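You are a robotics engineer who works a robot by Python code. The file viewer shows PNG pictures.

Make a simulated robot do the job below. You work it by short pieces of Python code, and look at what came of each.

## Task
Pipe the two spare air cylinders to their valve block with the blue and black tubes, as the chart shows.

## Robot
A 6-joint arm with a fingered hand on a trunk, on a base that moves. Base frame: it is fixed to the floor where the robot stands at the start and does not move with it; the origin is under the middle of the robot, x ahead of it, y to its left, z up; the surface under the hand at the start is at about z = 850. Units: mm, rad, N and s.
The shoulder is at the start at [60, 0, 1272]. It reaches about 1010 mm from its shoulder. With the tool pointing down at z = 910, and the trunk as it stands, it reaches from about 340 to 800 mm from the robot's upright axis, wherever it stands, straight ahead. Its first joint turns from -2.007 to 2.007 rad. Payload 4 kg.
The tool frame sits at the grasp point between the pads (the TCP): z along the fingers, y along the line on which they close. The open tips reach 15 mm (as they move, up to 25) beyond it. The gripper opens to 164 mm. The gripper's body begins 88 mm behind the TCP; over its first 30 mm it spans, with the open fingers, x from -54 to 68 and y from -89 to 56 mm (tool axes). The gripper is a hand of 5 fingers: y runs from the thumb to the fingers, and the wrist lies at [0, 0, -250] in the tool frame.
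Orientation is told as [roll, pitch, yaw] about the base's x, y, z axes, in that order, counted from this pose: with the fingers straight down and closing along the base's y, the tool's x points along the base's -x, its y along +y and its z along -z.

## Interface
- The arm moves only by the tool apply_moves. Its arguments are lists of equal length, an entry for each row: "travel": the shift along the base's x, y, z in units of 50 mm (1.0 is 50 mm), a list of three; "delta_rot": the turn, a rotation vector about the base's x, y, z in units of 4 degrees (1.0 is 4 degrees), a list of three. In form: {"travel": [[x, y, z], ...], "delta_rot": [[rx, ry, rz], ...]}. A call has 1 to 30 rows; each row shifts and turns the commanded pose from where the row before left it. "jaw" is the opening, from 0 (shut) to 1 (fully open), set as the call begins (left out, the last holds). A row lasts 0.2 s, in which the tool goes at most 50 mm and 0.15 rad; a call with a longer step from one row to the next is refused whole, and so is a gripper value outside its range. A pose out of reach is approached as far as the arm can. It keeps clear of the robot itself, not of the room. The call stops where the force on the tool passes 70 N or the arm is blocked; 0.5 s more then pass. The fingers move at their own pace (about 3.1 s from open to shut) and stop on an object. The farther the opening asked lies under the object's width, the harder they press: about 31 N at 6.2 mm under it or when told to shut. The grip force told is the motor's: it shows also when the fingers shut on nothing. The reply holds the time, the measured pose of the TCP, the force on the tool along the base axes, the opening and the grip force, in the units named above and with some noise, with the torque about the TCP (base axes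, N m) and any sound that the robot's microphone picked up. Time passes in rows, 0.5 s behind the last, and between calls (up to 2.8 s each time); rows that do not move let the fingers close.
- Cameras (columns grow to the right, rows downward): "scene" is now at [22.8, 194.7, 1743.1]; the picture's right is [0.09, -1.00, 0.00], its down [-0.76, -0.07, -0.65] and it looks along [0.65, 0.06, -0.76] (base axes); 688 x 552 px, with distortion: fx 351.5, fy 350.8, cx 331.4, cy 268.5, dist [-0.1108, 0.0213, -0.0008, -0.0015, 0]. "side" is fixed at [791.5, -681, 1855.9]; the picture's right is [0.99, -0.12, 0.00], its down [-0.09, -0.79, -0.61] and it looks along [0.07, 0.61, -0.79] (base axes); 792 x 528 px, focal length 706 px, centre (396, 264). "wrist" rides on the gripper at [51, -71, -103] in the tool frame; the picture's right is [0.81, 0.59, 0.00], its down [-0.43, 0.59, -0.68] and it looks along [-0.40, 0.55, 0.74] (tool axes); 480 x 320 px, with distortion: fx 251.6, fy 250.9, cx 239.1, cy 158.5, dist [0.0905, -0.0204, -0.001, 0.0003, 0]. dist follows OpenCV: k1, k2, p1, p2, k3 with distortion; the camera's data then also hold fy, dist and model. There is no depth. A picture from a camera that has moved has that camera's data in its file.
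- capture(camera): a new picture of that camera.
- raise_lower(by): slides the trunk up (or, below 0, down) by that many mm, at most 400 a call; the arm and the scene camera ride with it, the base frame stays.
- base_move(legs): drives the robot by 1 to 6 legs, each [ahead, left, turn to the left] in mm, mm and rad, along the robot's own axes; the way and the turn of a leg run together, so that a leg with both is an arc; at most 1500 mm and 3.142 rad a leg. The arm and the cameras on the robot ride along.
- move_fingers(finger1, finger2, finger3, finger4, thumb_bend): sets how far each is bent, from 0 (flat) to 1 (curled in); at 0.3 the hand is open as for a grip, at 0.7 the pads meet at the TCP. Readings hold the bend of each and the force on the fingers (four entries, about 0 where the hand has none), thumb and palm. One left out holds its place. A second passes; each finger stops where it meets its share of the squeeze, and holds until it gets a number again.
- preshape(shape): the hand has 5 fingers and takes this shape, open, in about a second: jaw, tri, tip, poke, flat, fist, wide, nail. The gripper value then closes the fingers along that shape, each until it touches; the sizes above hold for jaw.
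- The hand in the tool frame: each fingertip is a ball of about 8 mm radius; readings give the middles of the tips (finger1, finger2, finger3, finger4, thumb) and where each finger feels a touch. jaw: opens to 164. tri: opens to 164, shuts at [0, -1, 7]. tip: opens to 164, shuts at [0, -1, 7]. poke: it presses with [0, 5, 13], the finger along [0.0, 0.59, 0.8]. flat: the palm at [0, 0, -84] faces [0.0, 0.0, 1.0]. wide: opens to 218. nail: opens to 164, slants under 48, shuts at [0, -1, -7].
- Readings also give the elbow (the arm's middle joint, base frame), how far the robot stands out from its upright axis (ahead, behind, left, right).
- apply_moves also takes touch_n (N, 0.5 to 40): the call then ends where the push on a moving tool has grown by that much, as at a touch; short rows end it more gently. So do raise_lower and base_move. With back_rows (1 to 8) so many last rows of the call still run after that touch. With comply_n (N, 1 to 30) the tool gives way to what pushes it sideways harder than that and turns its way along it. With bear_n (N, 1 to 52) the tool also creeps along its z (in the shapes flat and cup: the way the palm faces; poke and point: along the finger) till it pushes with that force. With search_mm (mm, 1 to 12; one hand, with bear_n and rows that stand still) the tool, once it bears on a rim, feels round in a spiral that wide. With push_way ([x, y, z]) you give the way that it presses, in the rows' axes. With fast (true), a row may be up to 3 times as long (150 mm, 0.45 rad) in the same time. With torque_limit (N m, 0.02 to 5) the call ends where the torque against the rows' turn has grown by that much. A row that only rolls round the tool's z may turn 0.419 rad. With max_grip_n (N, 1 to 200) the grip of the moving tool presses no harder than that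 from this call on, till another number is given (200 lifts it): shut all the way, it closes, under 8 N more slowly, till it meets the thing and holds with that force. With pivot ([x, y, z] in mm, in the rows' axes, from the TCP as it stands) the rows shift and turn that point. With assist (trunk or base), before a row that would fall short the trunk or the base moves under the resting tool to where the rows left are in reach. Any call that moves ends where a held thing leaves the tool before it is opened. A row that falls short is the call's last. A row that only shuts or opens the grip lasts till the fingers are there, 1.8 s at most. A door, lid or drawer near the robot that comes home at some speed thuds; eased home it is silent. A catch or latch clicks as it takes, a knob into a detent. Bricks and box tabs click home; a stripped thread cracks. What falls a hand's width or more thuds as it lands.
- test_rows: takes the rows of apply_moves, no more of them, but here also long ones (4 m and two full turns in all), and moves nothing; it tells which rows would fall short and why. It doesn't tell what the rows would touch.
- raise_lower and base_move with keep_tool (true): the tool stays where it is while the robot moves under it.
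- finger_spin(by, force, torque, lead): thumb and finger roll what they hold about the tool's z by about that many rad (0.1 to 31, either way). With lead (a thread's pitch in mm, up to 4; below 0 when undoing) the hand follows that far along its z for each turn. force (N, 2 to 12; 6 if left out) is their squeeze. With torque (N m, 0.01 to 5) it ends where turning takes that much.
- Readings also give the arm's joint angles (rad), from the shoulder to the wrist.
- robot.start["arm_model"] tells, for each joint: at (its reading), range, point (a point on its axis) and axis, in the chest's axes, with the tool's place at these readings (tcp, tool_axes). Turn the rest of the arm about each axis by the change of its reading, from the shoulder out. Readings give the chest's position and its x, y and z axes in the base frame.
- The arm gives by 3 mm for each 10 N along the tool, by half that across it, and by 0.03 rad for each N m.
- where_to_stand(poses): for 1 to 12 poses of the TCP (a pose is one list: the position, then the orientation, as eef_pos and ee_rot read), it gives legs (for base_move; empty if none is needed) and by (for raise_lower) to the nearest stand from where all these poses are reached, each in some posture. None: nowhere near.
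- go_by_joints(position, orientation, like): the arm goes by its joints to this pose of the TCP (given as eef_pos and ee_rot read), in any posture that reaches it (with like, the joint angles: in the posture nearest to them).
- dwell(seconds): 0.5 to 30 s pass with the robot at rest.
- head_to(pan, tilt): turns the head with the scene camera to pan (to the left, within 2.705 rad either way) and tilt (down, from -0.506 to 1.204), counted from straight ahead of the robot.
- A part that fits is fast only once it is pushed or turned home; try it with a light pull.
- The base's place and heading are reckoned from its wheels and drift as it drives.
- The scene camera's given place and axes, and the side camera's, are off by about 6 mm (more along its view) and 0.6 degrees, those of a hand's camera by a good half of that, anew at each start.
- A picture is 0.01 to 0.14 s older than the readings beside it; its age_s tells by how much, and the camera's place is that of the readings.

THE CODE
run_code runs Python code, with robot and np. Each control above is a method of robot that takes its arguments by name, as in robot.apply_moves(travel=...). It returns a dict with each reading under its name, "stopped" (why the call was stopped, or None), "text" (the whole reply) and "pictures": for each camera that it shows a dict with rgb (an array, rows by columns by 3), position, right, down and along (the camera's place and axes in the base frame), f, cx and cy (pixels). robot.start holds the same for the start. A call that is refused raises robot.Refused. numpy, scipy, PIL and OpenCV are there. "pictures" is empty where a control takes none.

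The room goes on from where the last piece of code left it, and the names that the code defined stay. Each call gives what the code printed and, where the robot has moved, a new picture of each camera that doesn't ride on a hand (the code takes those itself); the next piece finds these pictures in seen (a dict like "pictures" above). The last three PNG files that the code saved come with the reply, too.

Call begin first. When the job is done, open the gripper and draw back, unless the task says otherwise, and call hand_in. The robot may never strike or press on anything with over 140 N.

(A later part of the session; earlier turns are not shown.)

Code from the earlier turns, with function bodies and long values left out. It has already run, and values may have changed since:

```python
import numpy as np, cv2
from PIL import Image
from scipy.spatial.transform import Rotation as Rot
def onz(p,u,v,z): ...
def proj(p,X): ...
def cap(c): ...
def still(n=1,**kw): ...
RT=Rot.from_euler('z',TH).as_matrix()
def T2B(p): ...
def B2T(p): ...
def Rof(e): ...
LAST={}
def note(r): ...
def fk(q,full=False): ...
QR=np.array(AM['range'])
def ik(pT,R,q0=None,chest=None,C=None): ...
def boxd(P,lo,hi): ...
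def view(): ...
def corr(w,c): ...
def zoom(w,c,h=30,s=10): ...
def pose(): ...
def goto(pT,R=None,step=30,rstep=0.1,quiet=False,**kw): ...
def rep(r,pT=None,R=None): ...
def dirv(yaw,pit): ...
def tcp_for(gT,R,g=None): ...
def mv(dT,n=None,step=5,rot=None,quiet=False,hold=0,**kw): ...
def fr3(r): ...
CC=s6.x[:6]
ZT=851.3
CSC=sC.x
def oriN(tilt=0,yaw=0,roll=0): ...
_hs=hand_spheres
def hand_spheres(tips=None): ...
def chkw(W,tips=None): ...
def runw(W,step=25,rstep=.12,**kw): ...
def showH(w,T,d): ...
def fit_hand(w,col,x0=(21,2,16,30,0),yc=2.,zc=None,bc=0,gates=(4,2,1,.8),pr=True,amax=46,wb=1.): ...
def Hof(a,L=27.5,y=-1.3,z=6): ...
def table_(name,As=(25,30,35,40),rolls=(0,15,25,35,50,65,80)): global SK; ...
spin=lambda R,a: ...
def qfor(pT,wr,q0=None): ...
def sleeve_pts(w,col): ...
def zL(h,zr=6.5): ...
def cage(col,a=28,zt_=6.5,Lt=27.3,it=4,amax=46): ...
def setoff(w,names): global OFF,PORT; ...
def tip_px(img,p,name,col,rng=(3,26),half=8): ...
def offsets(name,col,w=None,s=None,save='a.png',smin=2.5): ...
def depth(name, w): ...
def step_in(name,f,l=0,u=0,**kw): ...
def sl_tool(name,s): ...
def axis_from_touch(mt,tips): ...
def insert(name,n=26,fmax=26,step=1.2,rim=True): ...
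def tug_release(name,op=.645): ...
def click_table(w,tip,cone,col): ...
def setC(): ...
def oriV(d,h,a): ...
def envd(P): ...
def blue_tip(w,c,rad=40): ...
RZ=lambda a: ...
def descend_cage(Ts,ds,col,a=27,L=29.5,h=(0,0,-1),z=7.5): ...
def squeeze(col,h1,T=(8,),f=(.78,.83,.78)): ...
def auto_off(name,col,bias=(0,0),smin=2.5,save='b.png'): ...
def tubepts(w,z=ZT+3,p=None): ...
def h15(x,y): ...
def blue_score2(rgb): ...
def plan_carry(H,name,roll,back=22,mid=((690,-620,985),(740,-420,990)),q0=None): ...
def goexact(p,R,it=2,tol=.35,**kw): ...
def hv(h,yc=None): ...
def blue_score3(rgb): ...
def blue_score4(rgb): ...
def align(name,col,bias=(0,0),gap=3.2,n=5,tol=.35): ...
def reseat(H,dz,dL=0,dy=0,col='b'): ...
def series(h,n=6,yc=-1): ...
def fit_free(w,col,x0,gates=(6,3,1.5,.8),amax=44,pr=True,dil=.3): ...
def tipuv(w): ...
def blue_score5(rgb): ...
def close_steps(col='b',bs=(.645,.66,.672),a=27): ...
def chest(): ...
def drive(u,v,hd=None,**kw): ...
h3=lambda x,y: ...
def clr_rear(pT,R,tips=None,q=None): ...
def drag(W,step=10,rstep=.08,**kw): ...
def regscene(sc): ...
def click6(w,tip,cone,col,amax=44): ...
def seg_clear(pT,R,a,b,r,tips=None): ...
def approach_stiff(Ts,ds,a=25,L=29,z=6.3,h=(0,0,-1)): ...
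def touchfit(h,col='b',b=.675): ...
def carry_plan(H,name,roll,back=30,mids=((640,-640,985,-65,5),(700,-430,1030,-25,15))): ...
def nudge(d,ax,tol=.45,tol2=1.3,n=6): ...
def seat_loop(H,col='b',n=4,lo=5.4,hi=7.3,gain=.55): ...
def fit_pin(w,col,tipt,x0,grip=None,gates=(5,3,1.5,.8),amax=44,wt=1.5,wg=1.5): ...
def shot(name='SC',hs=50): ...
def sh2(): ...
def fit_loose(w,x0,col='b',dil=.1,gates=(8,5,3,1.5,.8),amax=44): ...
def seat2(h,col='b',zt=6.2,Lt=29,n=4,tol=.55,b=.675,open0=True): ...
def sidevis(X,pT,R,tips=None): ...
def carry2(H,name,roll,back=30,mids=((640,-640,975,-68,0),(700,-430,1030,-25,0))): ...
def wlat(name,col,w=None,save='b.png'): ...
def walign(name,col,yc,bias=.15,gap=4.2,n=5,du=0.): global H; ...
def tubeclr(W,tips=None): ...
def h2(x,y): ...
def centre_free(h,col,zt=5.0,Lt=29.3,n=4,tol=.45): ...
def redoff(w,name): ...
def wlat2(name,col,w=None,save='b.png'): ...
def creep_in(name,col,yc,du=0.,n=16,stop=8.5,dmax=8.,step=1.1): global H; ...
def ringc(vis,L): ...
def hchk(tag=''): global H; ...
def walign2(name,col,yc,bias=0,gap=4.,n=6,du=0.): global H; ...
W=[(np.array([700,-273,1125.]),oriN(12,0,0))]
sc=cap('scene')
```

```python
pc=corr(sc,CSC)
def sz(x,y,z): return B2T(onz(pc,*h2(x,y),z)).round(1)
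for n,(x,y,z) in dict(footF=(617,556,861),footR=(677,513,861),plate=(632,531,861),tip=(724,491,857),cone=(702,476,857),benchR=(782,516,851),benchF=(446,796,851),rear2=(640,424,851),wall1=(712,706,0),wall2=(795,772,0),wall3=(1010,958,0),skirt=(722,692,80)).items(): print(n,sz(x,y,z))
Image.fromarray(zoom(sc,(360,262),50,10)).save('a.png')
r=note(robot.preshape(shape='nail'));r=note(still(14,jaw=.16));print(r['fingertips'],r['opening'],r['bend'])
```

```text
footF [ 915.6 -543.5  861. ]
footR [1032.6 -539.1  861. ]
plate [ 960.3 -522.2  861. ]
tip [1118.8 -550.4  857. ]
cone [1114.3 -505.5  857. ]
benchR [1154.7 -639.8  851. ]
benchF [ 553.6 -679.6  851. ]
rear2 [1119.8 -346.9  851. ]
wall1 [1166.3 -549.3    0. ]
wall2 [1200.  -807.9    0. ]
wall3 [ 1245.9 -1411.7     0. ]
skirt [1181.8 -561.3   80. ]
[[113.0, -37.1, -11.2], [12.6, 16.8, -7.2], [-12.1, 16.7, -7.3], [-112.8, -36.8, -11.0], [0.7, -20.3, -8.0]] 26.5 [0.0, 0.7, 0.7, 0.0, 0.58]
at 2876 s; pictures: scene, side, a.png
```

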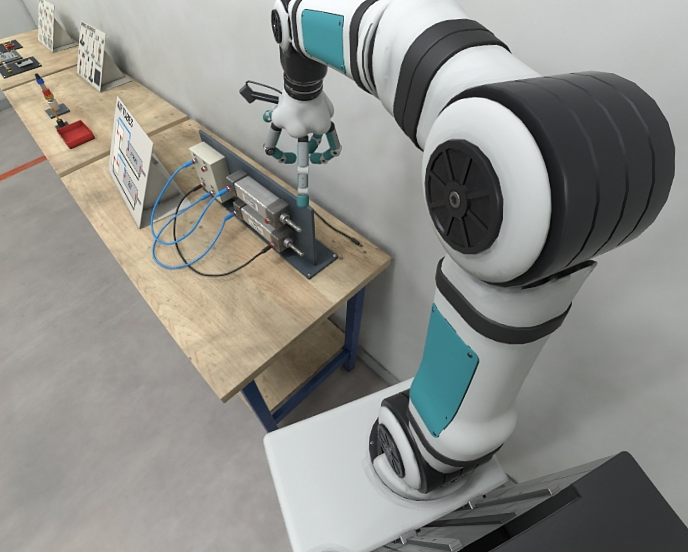

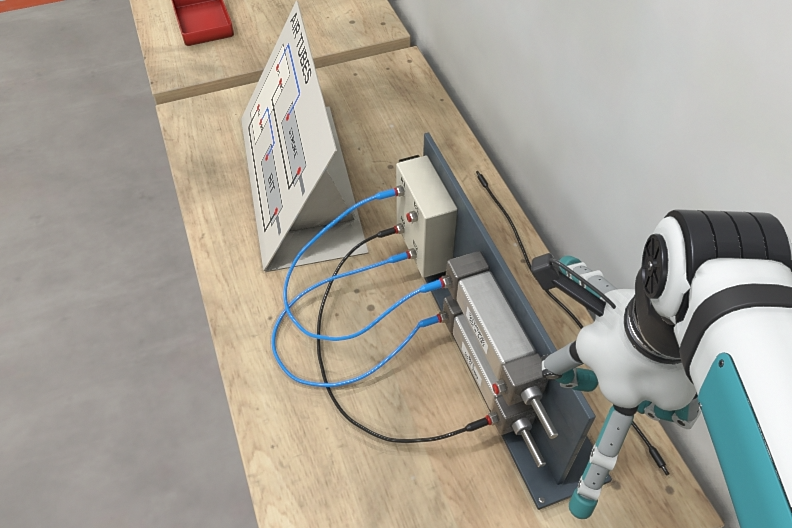

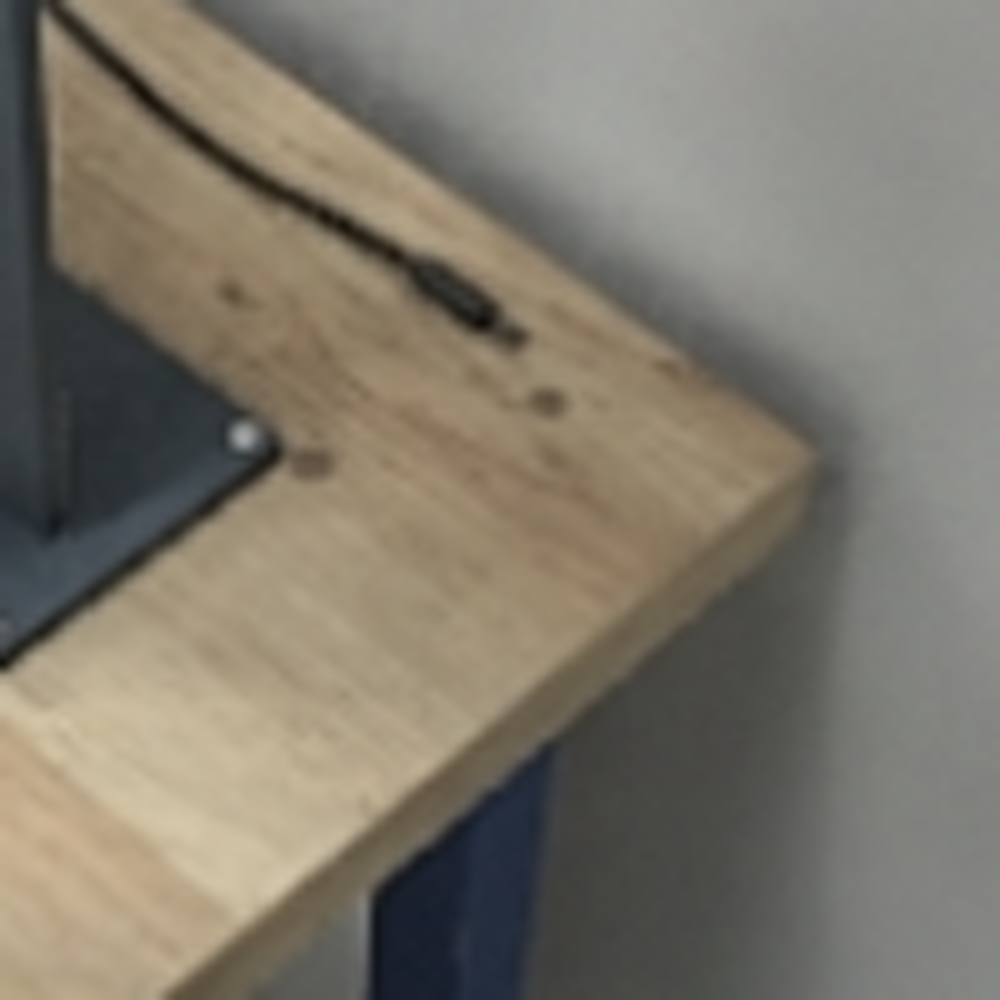

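```python
r=note(robot.preshape(shape='jaw'));r=note(still(12,jaw=.25));r=setC()
RG=dict(cornR=np.array([1032.6,-539.1]),yaw=3.7,wall=np.array([1163,-549.]))
def clr2(pT,R,tips=None,q=None):
    S=hand_spheres(tips);P=np.array(pT)+S[:,:3]@(RT.T@R).T;rad=S[:,3]
    if q is not None:
        ch=np.array(LAST['chest position']);C=np.array(LAST['chest axes']).T;pts=fk(q,True)[2];el=B2T(C@pts[3]+ch);wr=B2T(C@pts[5]+ch);P=np.vstack([P,[el+(wr-el)*s for s in np.linspace(0,1,9)]]);rad=np.r_[rad,[65]*9]
    n=dirv(RG['yaw'],0)[:2];e=np.array([-n[1],n[0]]);Q=np.c_[(P[:,:2]-RG['cornR'])@n,(P[:,:2]-RG['cornR'])@e,P[:,2]]
    o=dict(table=P[:,2]-ZT,foot=boxd(Q,[-118,0,850],[0,600,ZT+11]),plate=boxd(Q,[-80,19,850],[-62,600,1080]),cyl=boxd(Q,[-150,20,895],[-62,600,1050]),wall=(RG['wall']-P[:,:2])@n)
    return {k:int(round((v-rad).min())) for k,v in o.items()}
def chk2(W,tips=None,lim=4,skip=()):
    p0,Ra=B2T(LAST['eef_pos']),Rof(LAST['ee_rot']);q=np.array(LAST['joint angles']);m={};mg=9;em=0;q5=9
    for p,R in W:
        rv=Rot.from_matrix(R@Ra.T).as_rotvec()
        for s_ in(.25,.5,.75,1):
            pp=p0+(np.array(p)-p0)*s_;Rr=Rot.from_rotvec(rv*s_).as_matrix()@Ra;q,e=ik(pp,Rr,q);em=max(em,e);mar=np.minimum(q-QR[:,0],QR[:,1]-q);mar[2]=9;mg=min(mg,mar.min());q5=min(q5,abs(q[5]))
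            for k,v in clr2(pp,Rr,tips,q).items(): m[k]=min(m.get(k,999),v)
        p0,Ra=np.array(p,float),R
    print('way',m,'ikerr %.1f margin %.2f min|q5| %.2f'%(em,mg,q5),q.round(2));return em<1 and mg>.03 and min(v for k,v in m.items() if k not in skip)>=lim
print(B2T(oriN(0,90,10)[:,2]),B2T(oriN(0,90,-10)[:,2]),B2T(oriN(0,90,0)[:,1]))
W=[(np.array([1040,-600,1150.]),oriN(0,90,0)),(np.array([1075,-600,960.]),oriN(0,92,0))]
if chk2(W,LAST['fingertips'],lim=12):
    r=runw(W,step=20);still(3);w=view();Image.fromarray(w['rgb']).resize((1440,960),Image.LANCZOS).save('a.png')
```

```text
bend [1.0, 0.65, 0.65, 0.56, 0.64] tips [[-20.0, 5.6, -47.1], [11.4, 14.6, 7.1], [-11.4, 15.4, 6.5], [-35.1, -11.6, 7.5], [-0.5, -20.0, 5.2]] ff [0.1, 0.0, 0.0, 0.1, 0.0, 0.0] grip 0.1 open 48.3
[-0.17  0.   -0.98] [ 0.17 -0.   -0.98] [ 1. -0.  0.]
way {'table': 93, 'foot': 105, 'plate': 19, 'cyl': 28, 'wall': 25} ikerr 0.0 margin 0.23 min|q5| 0.80 [ 0.29  0.62  0.    1.72 -0.    0.8   0.9 ]
at [1076.6 -598.5  961.8] F [-1.   0.   0.8] err [1.6 1.5 1.8] rot 0.41deg q [0.3  0.61 0.   1.72 0.01 0.81 0.89]
at 2900 s; pictures: scene, side, a.png
```

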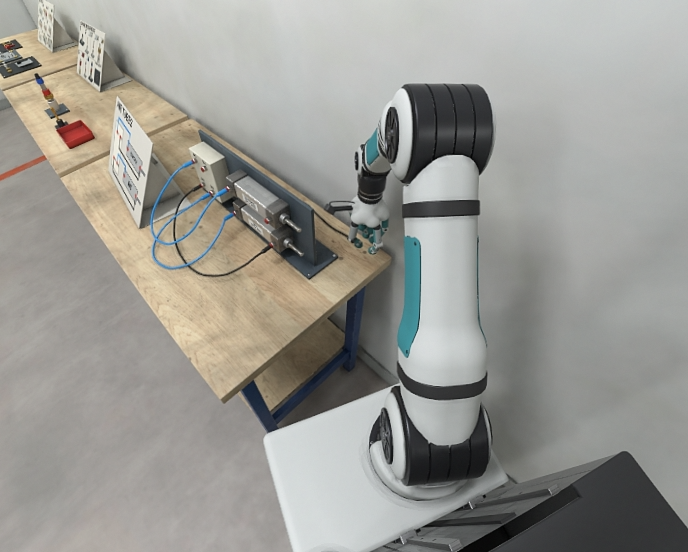

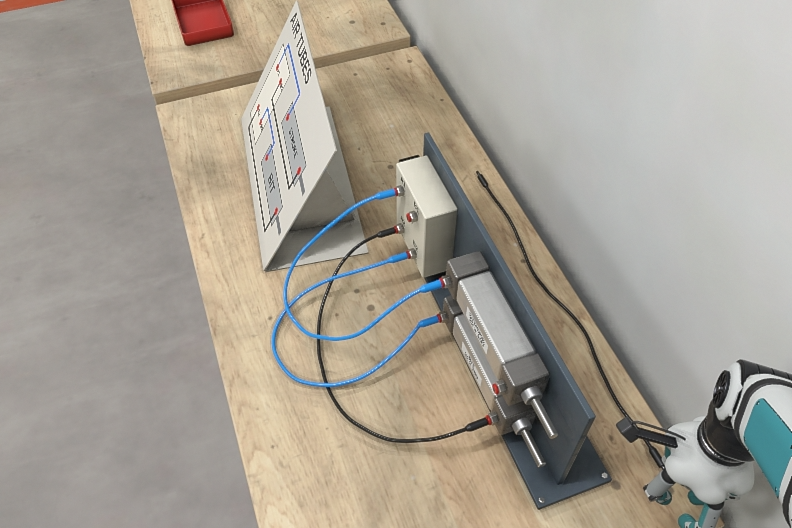

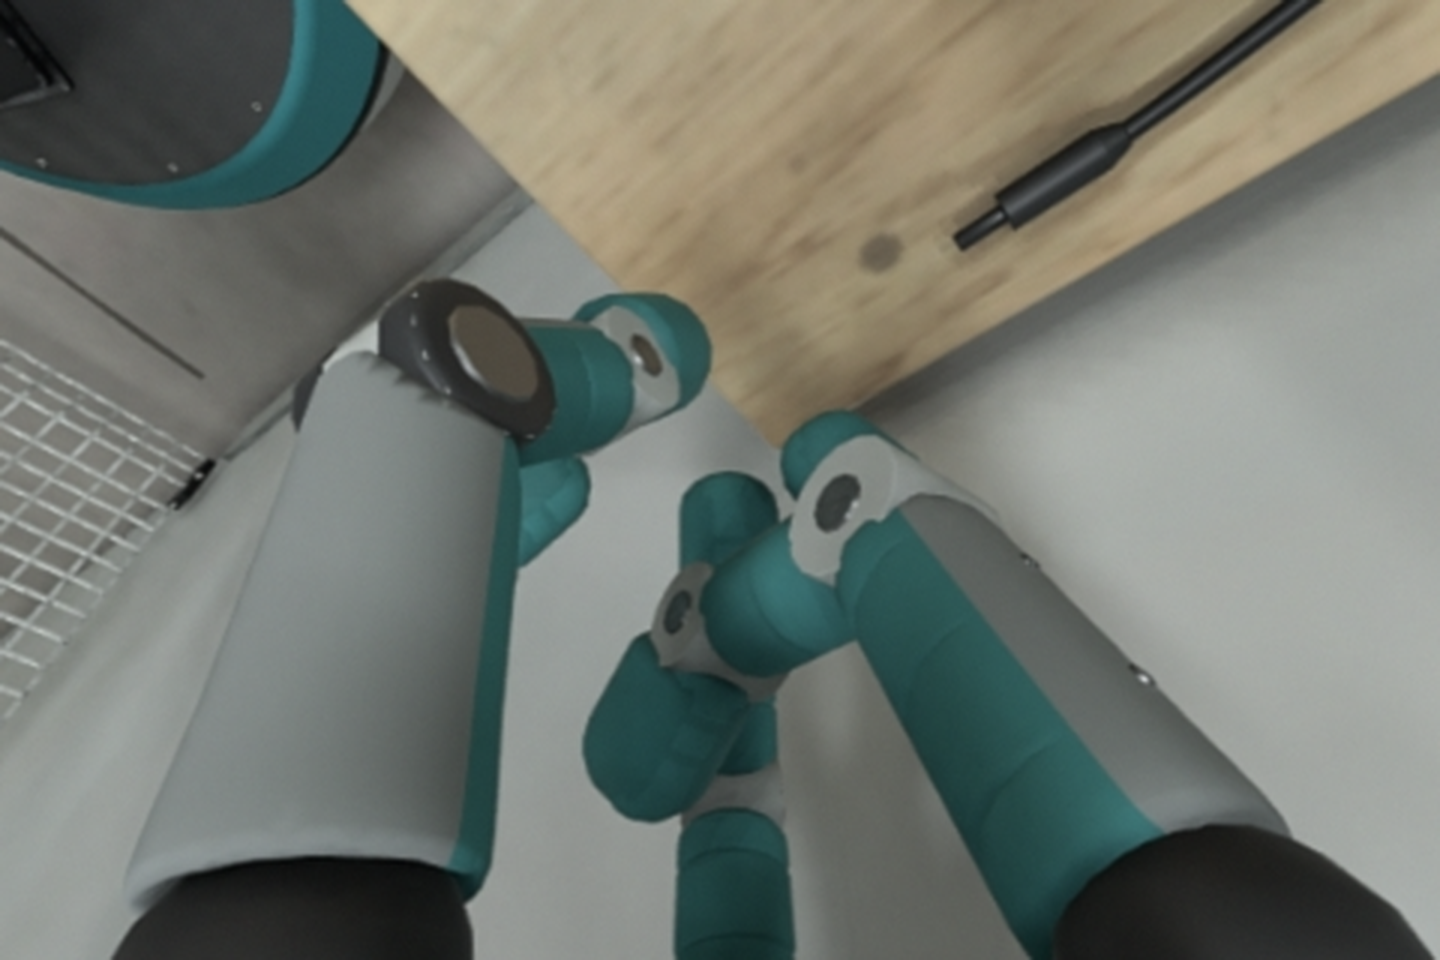

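```python
import inspect
w=view(); print(B2T(w['eef']),w['tips'],LAST['bend'])
Image.fromarray(cv2.resize(w['rgb'],None,fx=2,fy=2,interpolation=cv2.INTER_CUBIC)).save('a.png')
sc=cap('scene');Image.fromarray(cv2.resize(sc['rgb'],None,fx=2,fy=2,interpolation=cv2.INTER_CUBIC)).save('b.png')
sd=cap('side');Image.fromarray(cv2.resize(sd['rgb'],None,fx=2,fy=2,interpolation=cv2.INTER_CUBIC)).save('c.png')
```

```text
[1074.71 -599.82  961.6 ] [[-20.0, 5.6, -47.1], [11.4, 14.6, 7.1], [-11.4, 15.4, 6.5], [-35.0, -12.5, 7.0], [-0.5, -20.0, 5.2]] [1.0, 0.65, 0.65, 0.56, 0.64]
at 2900 s; pictures: scene, side, a.png, b.png, c.png
```

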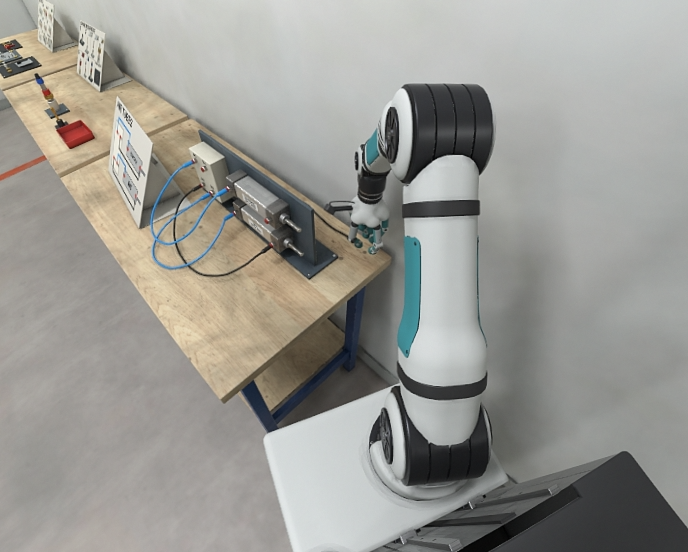

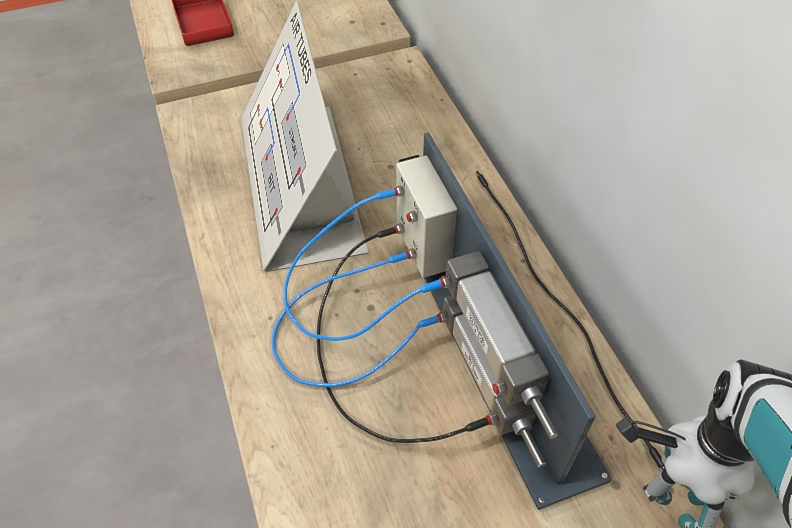

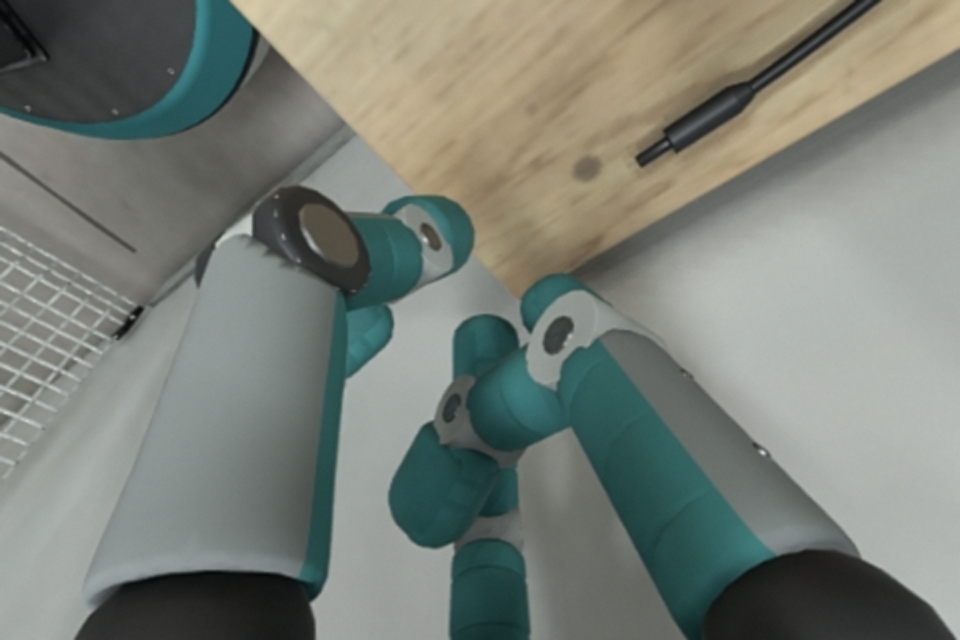

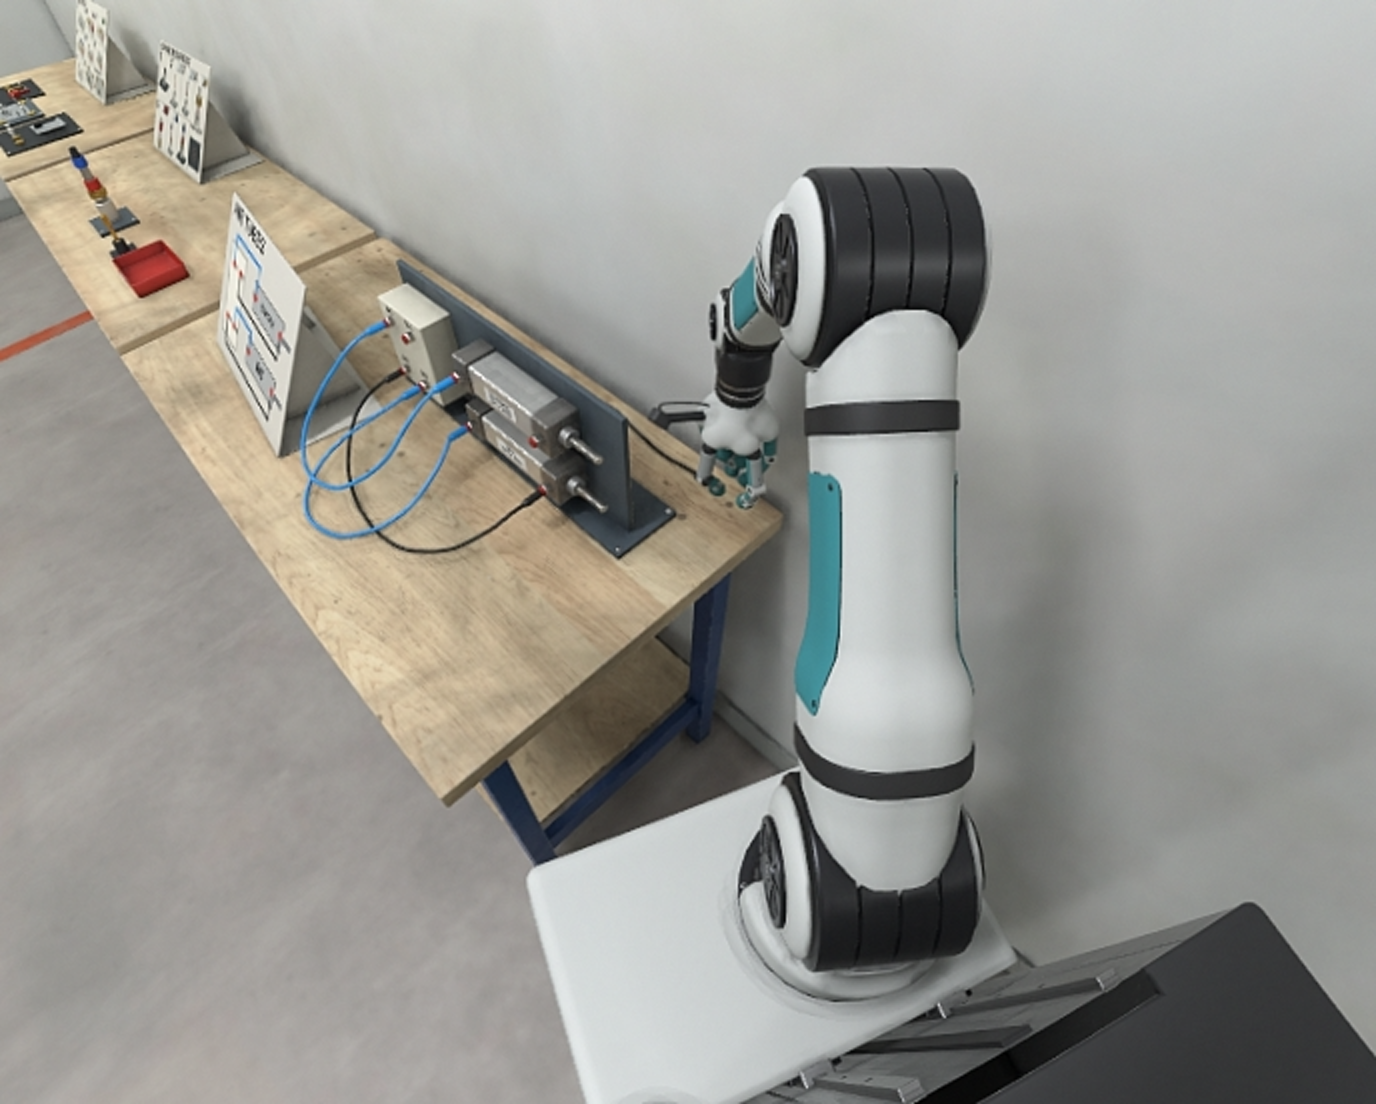

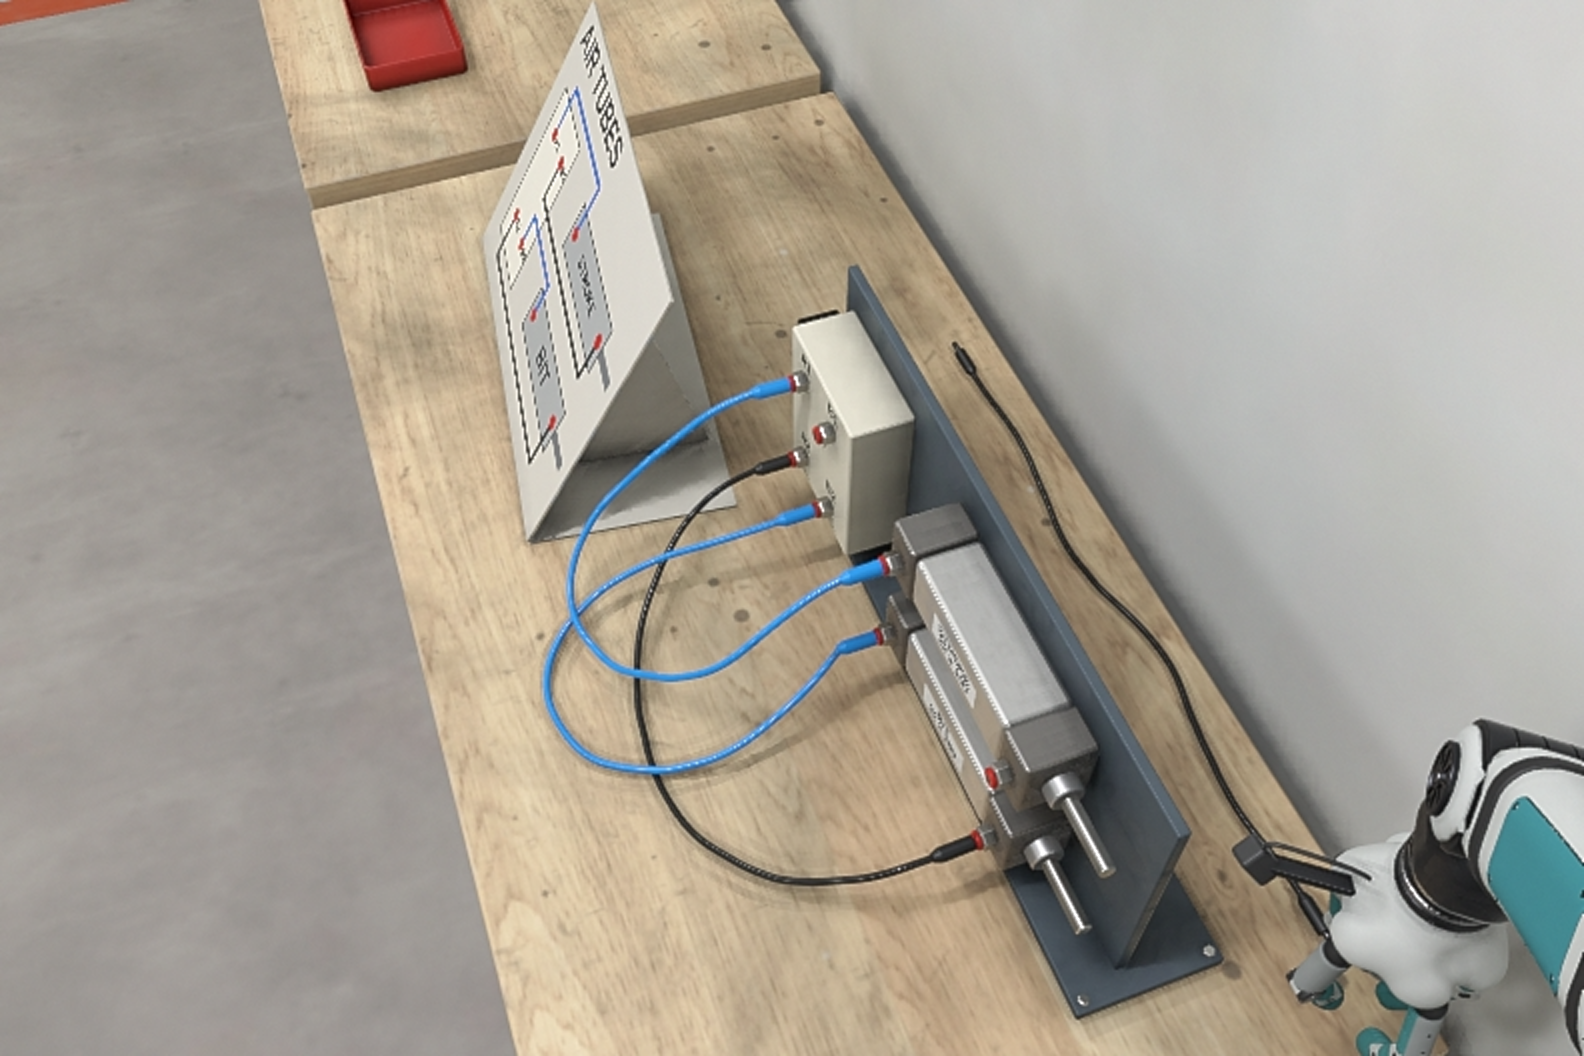

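```python
T,yw=click6(w,(639,162),(752,87),'k')
p=corr(w,CC)
e1=[B2T(onz(p,*h2(*x),ZT)) for x in [(960,48),(577,270)]];e2=[B2T(onz(p,*h2(*x),ZT)) for x in [(230,0),(520,297)]]
print(np.round(e1,1),np.round(e2,1))
print('rear edge yaw',np.degrees(np.arctan2(*(e1[0]-e1[1])[[1,0]])))
print('tube',[B2T(onz(p,*h2(*x),ZT+3)).round(0) for x in [(800,52),(868,2)]])
for lean in (0,-6,-10,-14):
    R=oriN(0,yw+180 if yw<0 else yw,lean)
    g=T-dirv(yw,0)*25
    print(lean,(RT.T@R).round(2).tolist(),clr2([g[0],g[1],868],R))
```

```text
[1121.4 -549.7  857.3] -85.2 45.6
sleeve tip [1121.  -550.3  857.3] yaw -85.9 n 157 rms 0.13
[[1150.5 -440.2  851.3]
 [1162.7 -598.2  851.3]] [[ 988.4 -646.2  851.3]
 [1161.8 -632.1  851.3]]
rear edge yaw 94.42722673339834
tube [array([1117., -487.,  854.]), array([1113., -466.,  854.])]
0 [[-0.07, 1.0, 0.0], [1.0, 0.07, 0.0], [0.0, 0.0, -1.0]] {'table': 1, 'foot': 40, 'plate': 56, 'cyl': 56, 'wall': -24}
-6 [[-0.07, 0.99, 0.1], [1.0, 0.07, 0.01], [-0.0, 0.1, -0.99]] {'table': 0, 'foot': 35, 'plate': 44, 'cyl': 44, 'wall': -4}
-10 [[-0.07, 0.98, 0.17], [1.0, 0.07, 0.01], [-0.0, 0.17, -0.98]] {'table': -1, 'foot': 32, 'plate': 36, 'cyl': 36, 'wall': -1}
-14 [[-0.07, 0.97, 0.24], [1.0, 0.07, 0.02], [-0.0, 0.24, -0.97]] {'table': -2, 'foot': 29, 'plate': 29, 'cyl': 29, 'wall': 2}
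at 2900 s; pictures: a.png
```

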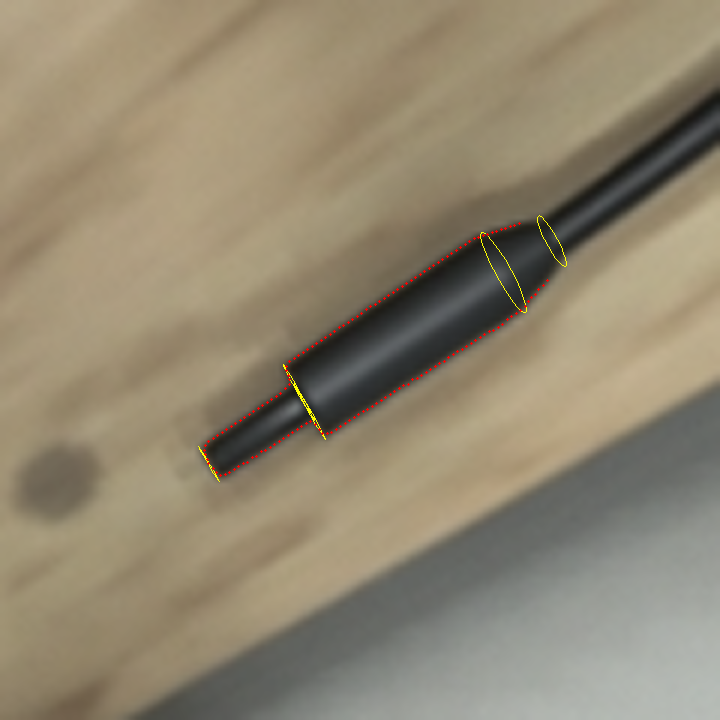

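```python
Image.fromarray(zoom(w,(130,110),70,7)).save('a.png')
Image.fromarray(zoom(sc,(380,375),45,10)).save('b.png')
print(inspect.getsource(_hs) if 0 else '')
for x in [(346,126),(150,300),(357,137),(195,278)]: print(x,B2T(onz(p,*h2(*x),0)).round(0),B2T(onz(p,*h2(*x),80)).round(0))
```

```text
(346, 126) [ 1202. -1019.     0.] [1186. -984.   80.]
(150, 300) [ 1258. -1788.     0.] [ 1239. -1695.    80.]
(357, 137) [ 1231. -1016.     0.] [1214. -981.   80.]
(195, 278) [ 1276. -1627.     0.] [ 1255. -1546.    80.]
at 2900 s; pictures: a.png, b.png
```

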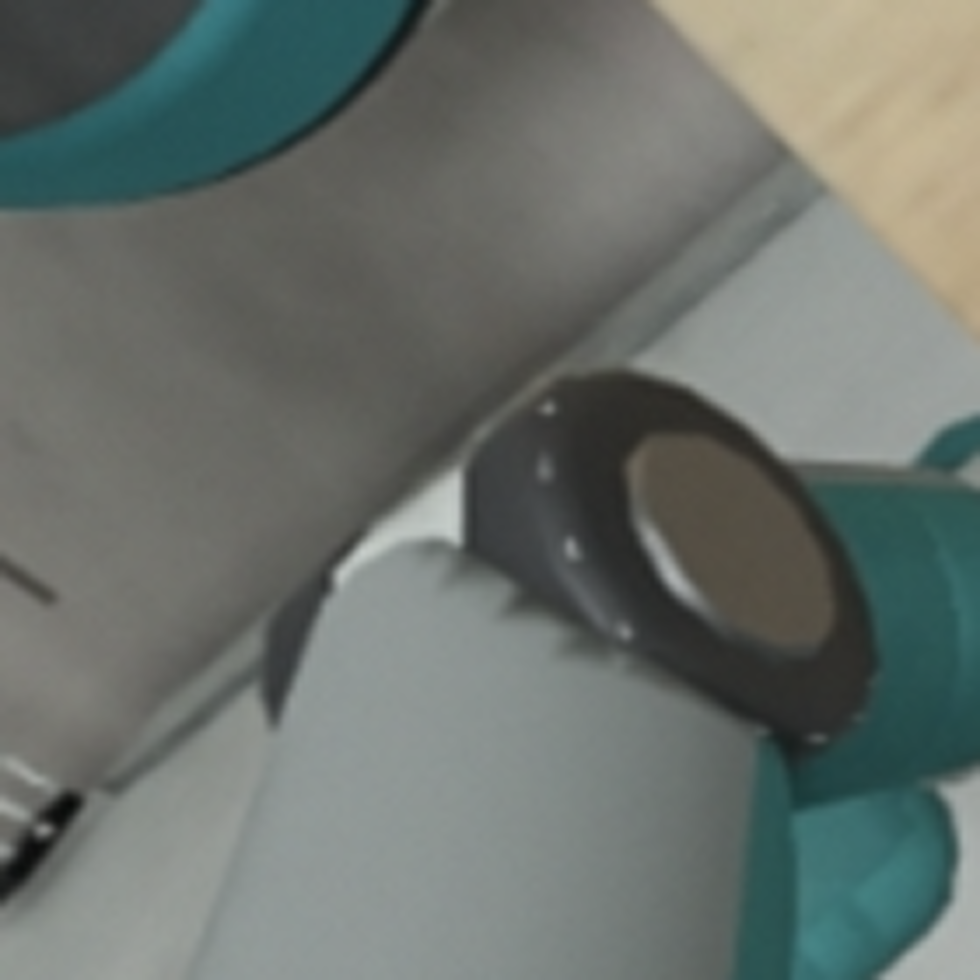

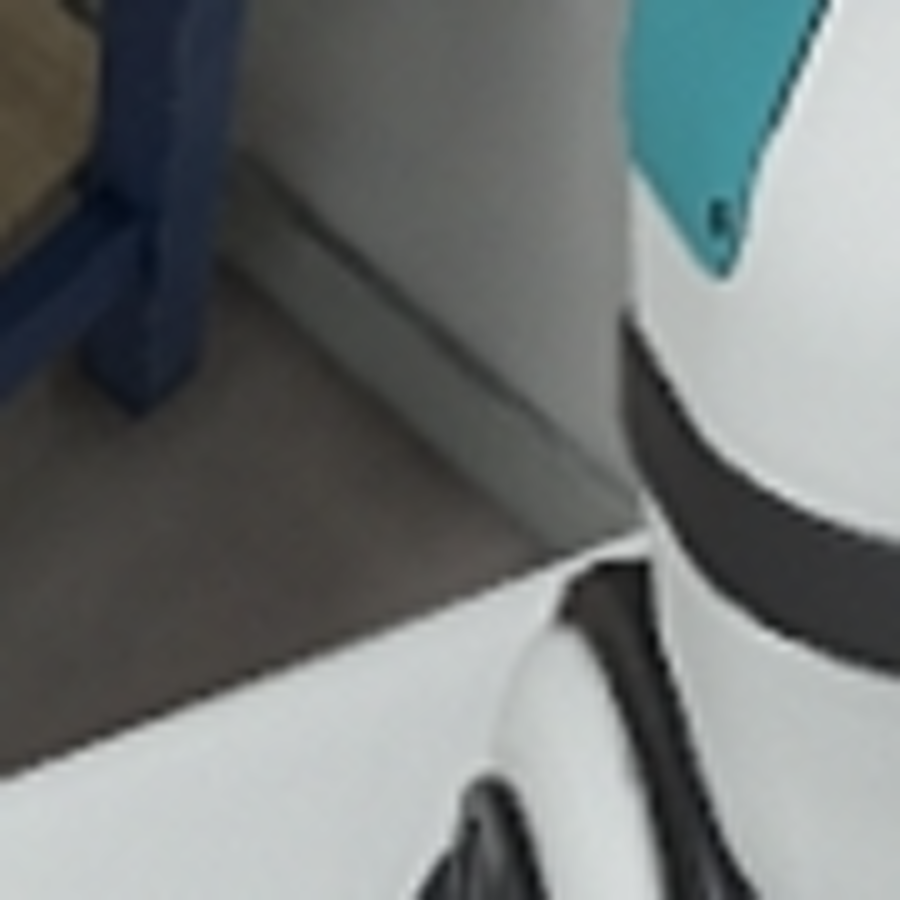

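```python
RG['wall']=np.array([1173.,-549]);RG['yaw']=4.2
R=oriN(0,94,-10);g=T-dirv(yw,0)*24;TK=T.copy();YK=yw
c=tcp_for([g[0],g[1],857],R,np.array([0,-1.0,11]));print(c)
hov=c-(RT.T@R)[:,2]*35
W=[([1085,-560,940],oriN(0,93,-8)),(hov,R)]
if chk2(W+[(c+[0,0,3],R)],skip=('table',)):
    r=runw(W,step=12,rstep=.06,touch_n=6)
w=view();Image.fromarray(cv2.resize(w['rgb'],None,fx=2,fy=2,interpolation=cv2.INTER_CUBIC)).save('b.png')
print(proj(corr(w,CC),T2B(T))*2)
```

```text
[1118.38 -526.45  868.01]
way {'table': 2, 'foot': 33, 'plate': 5, 'cyl': 5, 'wall': 10} ikerr 0.0 margin 0.63 min|q5| 0.67 [ 0.23  0.91  0.    1.46 -0.23  0.67  1.1 ]
at [1111.1 -528.4  898.9] F [ 0.5 -0.3  0.4] err [-1.2 -1.5 -3.6] rot 0.33deg q [ 0.22  0.85  0.    1.51 -0.23  0.7   1.1 ] 
[434.53 255.63]
at 2905 s; pictures: scene, side, b.png
```

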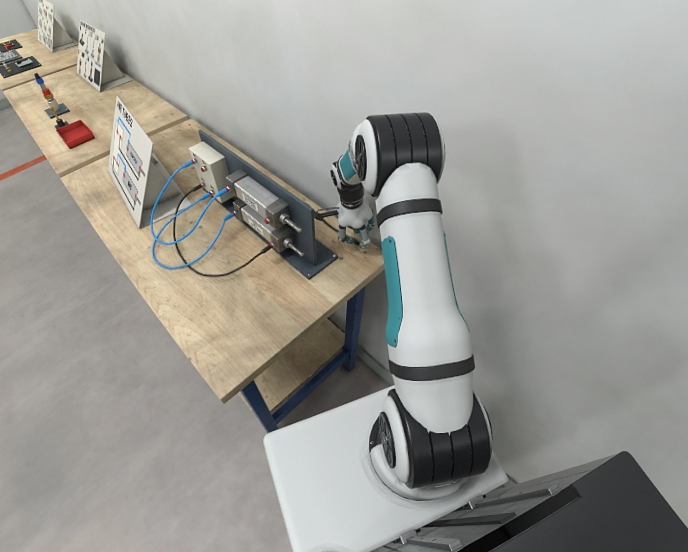

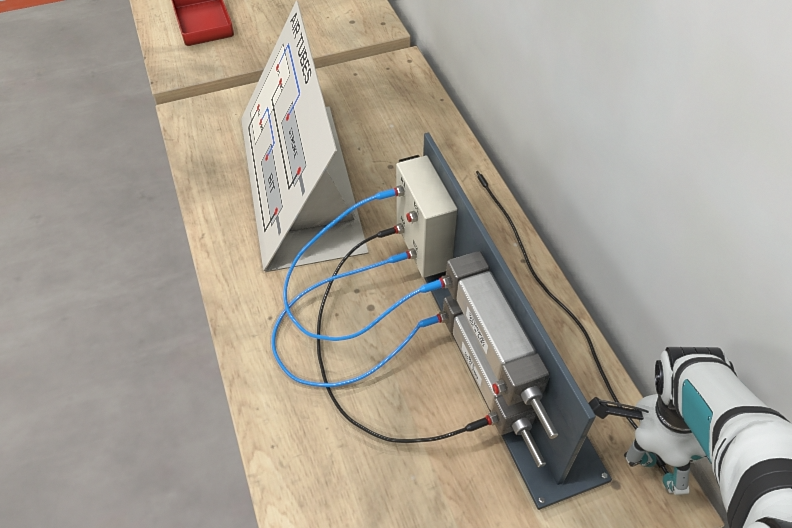

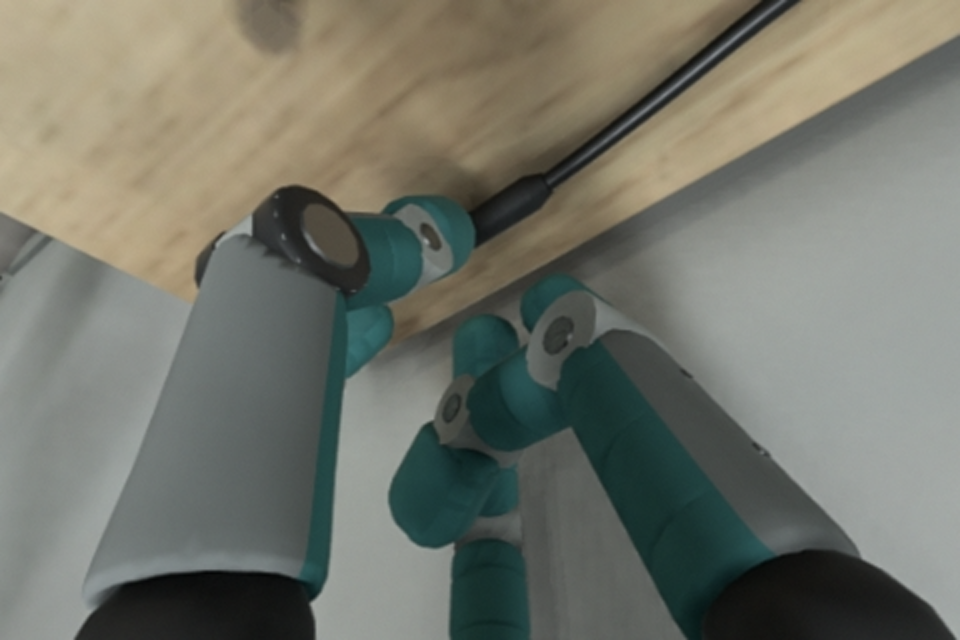

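```python
r=goto(c+[0,0,6],R,step=5,touch_n=3)
if not r['stopped']:
    r=mv([0,0,-10],step=1,touch_n=2);fr3(r)
    r=mv([0,0,1.5],step=1.5);fr3(r)
w=view();Image.fromarray(cv2.resize(w['rgb'],None,fx=2,fy=2,interpolation=cv2.INTER_CUBIC)).save('b.png')
p0,Ra=pose();print([(p0+RT.T@Ra@np.array(t)).round(1) for t in LAST['fingertips']])
```

```text
at [1118.  -525.3  875.4] F [-0.5 -0.2  0.3] err [-0.4  1.1  1.4] rot 0.25deg q [ 0.22  0.9   0.    1.47 -0.23  0.68  1.1 ] 
at [1117.6 -525.7  870.9] F [-0.8  0.3  0.7] q [ 0.22  0.91  0.    1.47 -0.23  0.67  1.11] STOP stopped in row 8: the force on the tool changed by as much as was asked; the commanded pose now lies on the row's line, as far along as the tool got
open 48.2 grip 0.6 tips [[11.4, 14.6, 7.1], [-11.4, 15.4, 6.5], [-0.1, -20.7, 7.1]] ff [0.1, 0.0, 0.0, 0.1, 1.7, 0.0] F [-0.8  0.3  0.7] ['touch: [-, -, -, -, [1.8, -21.5, 16.1]]']
at [1117.7 -526.4  871.5] F [-0.3  0.2 -1.2] q [ 0.22  0.91  0.    1.47 -0.23  0.67  1.11] 
open 48.1 grip 0.1 tips [[11.4, 14.6, 7.1], [-11.4, 15.4, 6.5], [-0.2, -20.4, 6.2]] ff [0.0, 0.1, 0.0, 0.0, 0.0, 0.0] F [-0.3  0.2 -1.2] []
[array([1116.2, -546.3,  918.9]), array([1132.6, -513.9,  867.1]), array([1134.8, -536.6,  867.9]), array([1109.2, -562. ,  862.5]), array([1099.1, -527.6,  861.3])]
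at 2910 s; pictures: scene, side, b.png
```

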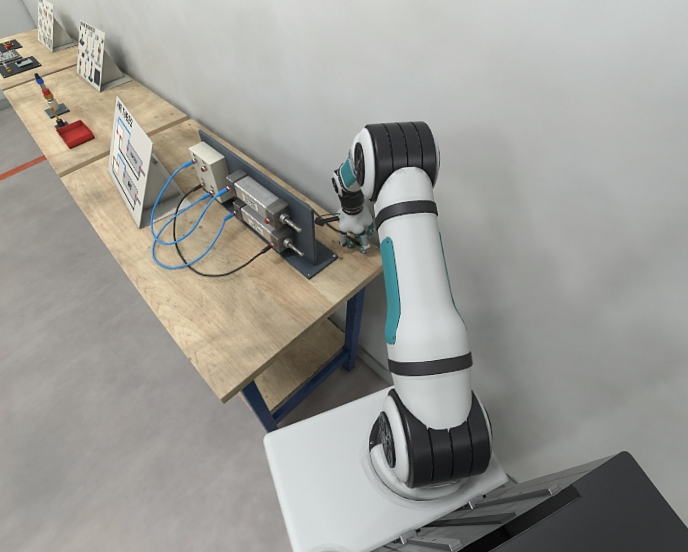

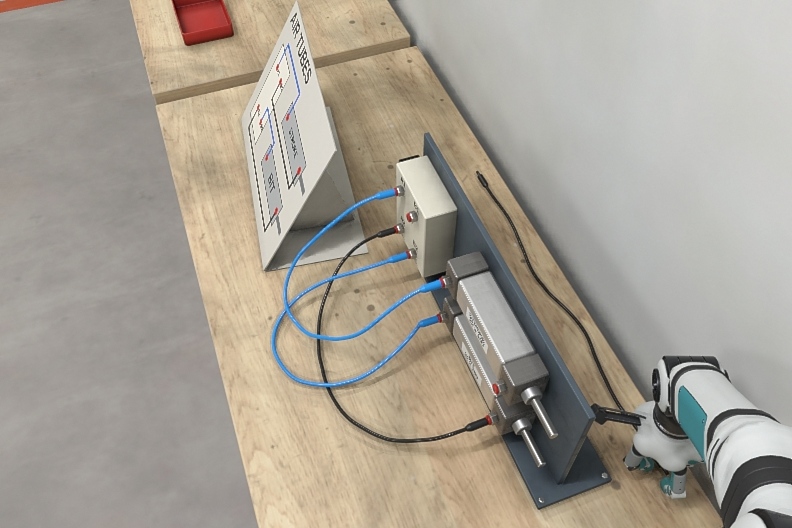

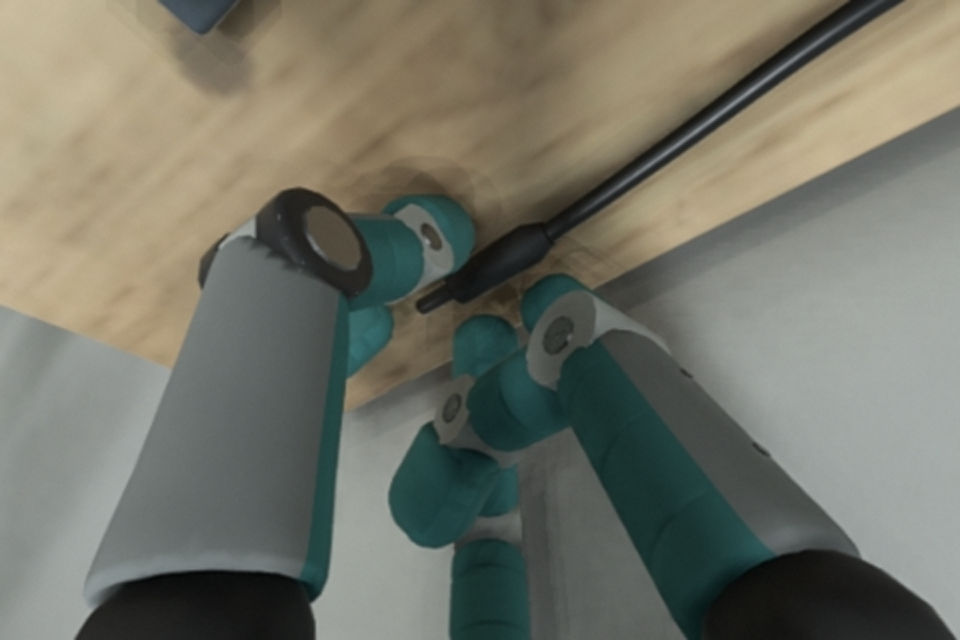

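```python
tips=np.array(LAST['fingertips'])[1:]
def zfor(R,zm=861.0): return zm-(tips@(RT.T@R).T)[:,2].min()
W=[]
for u_,v_,ln in [(1115,-526,-6),(1108,-527,-2.5),(1098,-528,0),(1078,-530,0)]:
    Rr=oriN(0,94,ln);W.append((np.array([u_,v_,zfor(Rr)]),Rr));print(W[-1][0].round(1))
if chk2(W,skip=('table',)):
    r=runw(W,step=3,rstep=.02,touch_n=5);fr3(r)
w=view();Image.fromarray(cv2.resize(w['rgb'],None,fx=2,fy=2,interpolation=cv2.INTER_CUBIC)).save('b.png')
```

```text
[1115.  -526.   869.8]
[1108.  -527.   868.6]
[1098.  -528.   868.1]
[1078.  -530.   868.1]
way {'table': 1, 'foot': 5, 'plate': 15, 'cyl': 15, 'wall': 7} ikerr 0.0 margin 0.62 min|q5| 0.68 [ 0.23  0.91  0.    1.46 -0.    0.77  0.92]
at [1075.8 -529.2  866.8] F [-0.2  0.9 -0.3] err [-2.2  0.8 -1.3] rot 0.30deg q [0.23 0.91 0.   1.47 0.   0.76 0.92] 
open 48.6 grip 0.0 tips [[10.7, 13.6, 7.2], [-10.2, 13.9, 6.1], [0.0, -20.2, 6.7]] ff [0.0, 0.1, 0.1, 0.1, 0.0, 0.0] F [-0.2  0.9 -0.3] []
at 2915 s; pictures: scene, side, b.png
```

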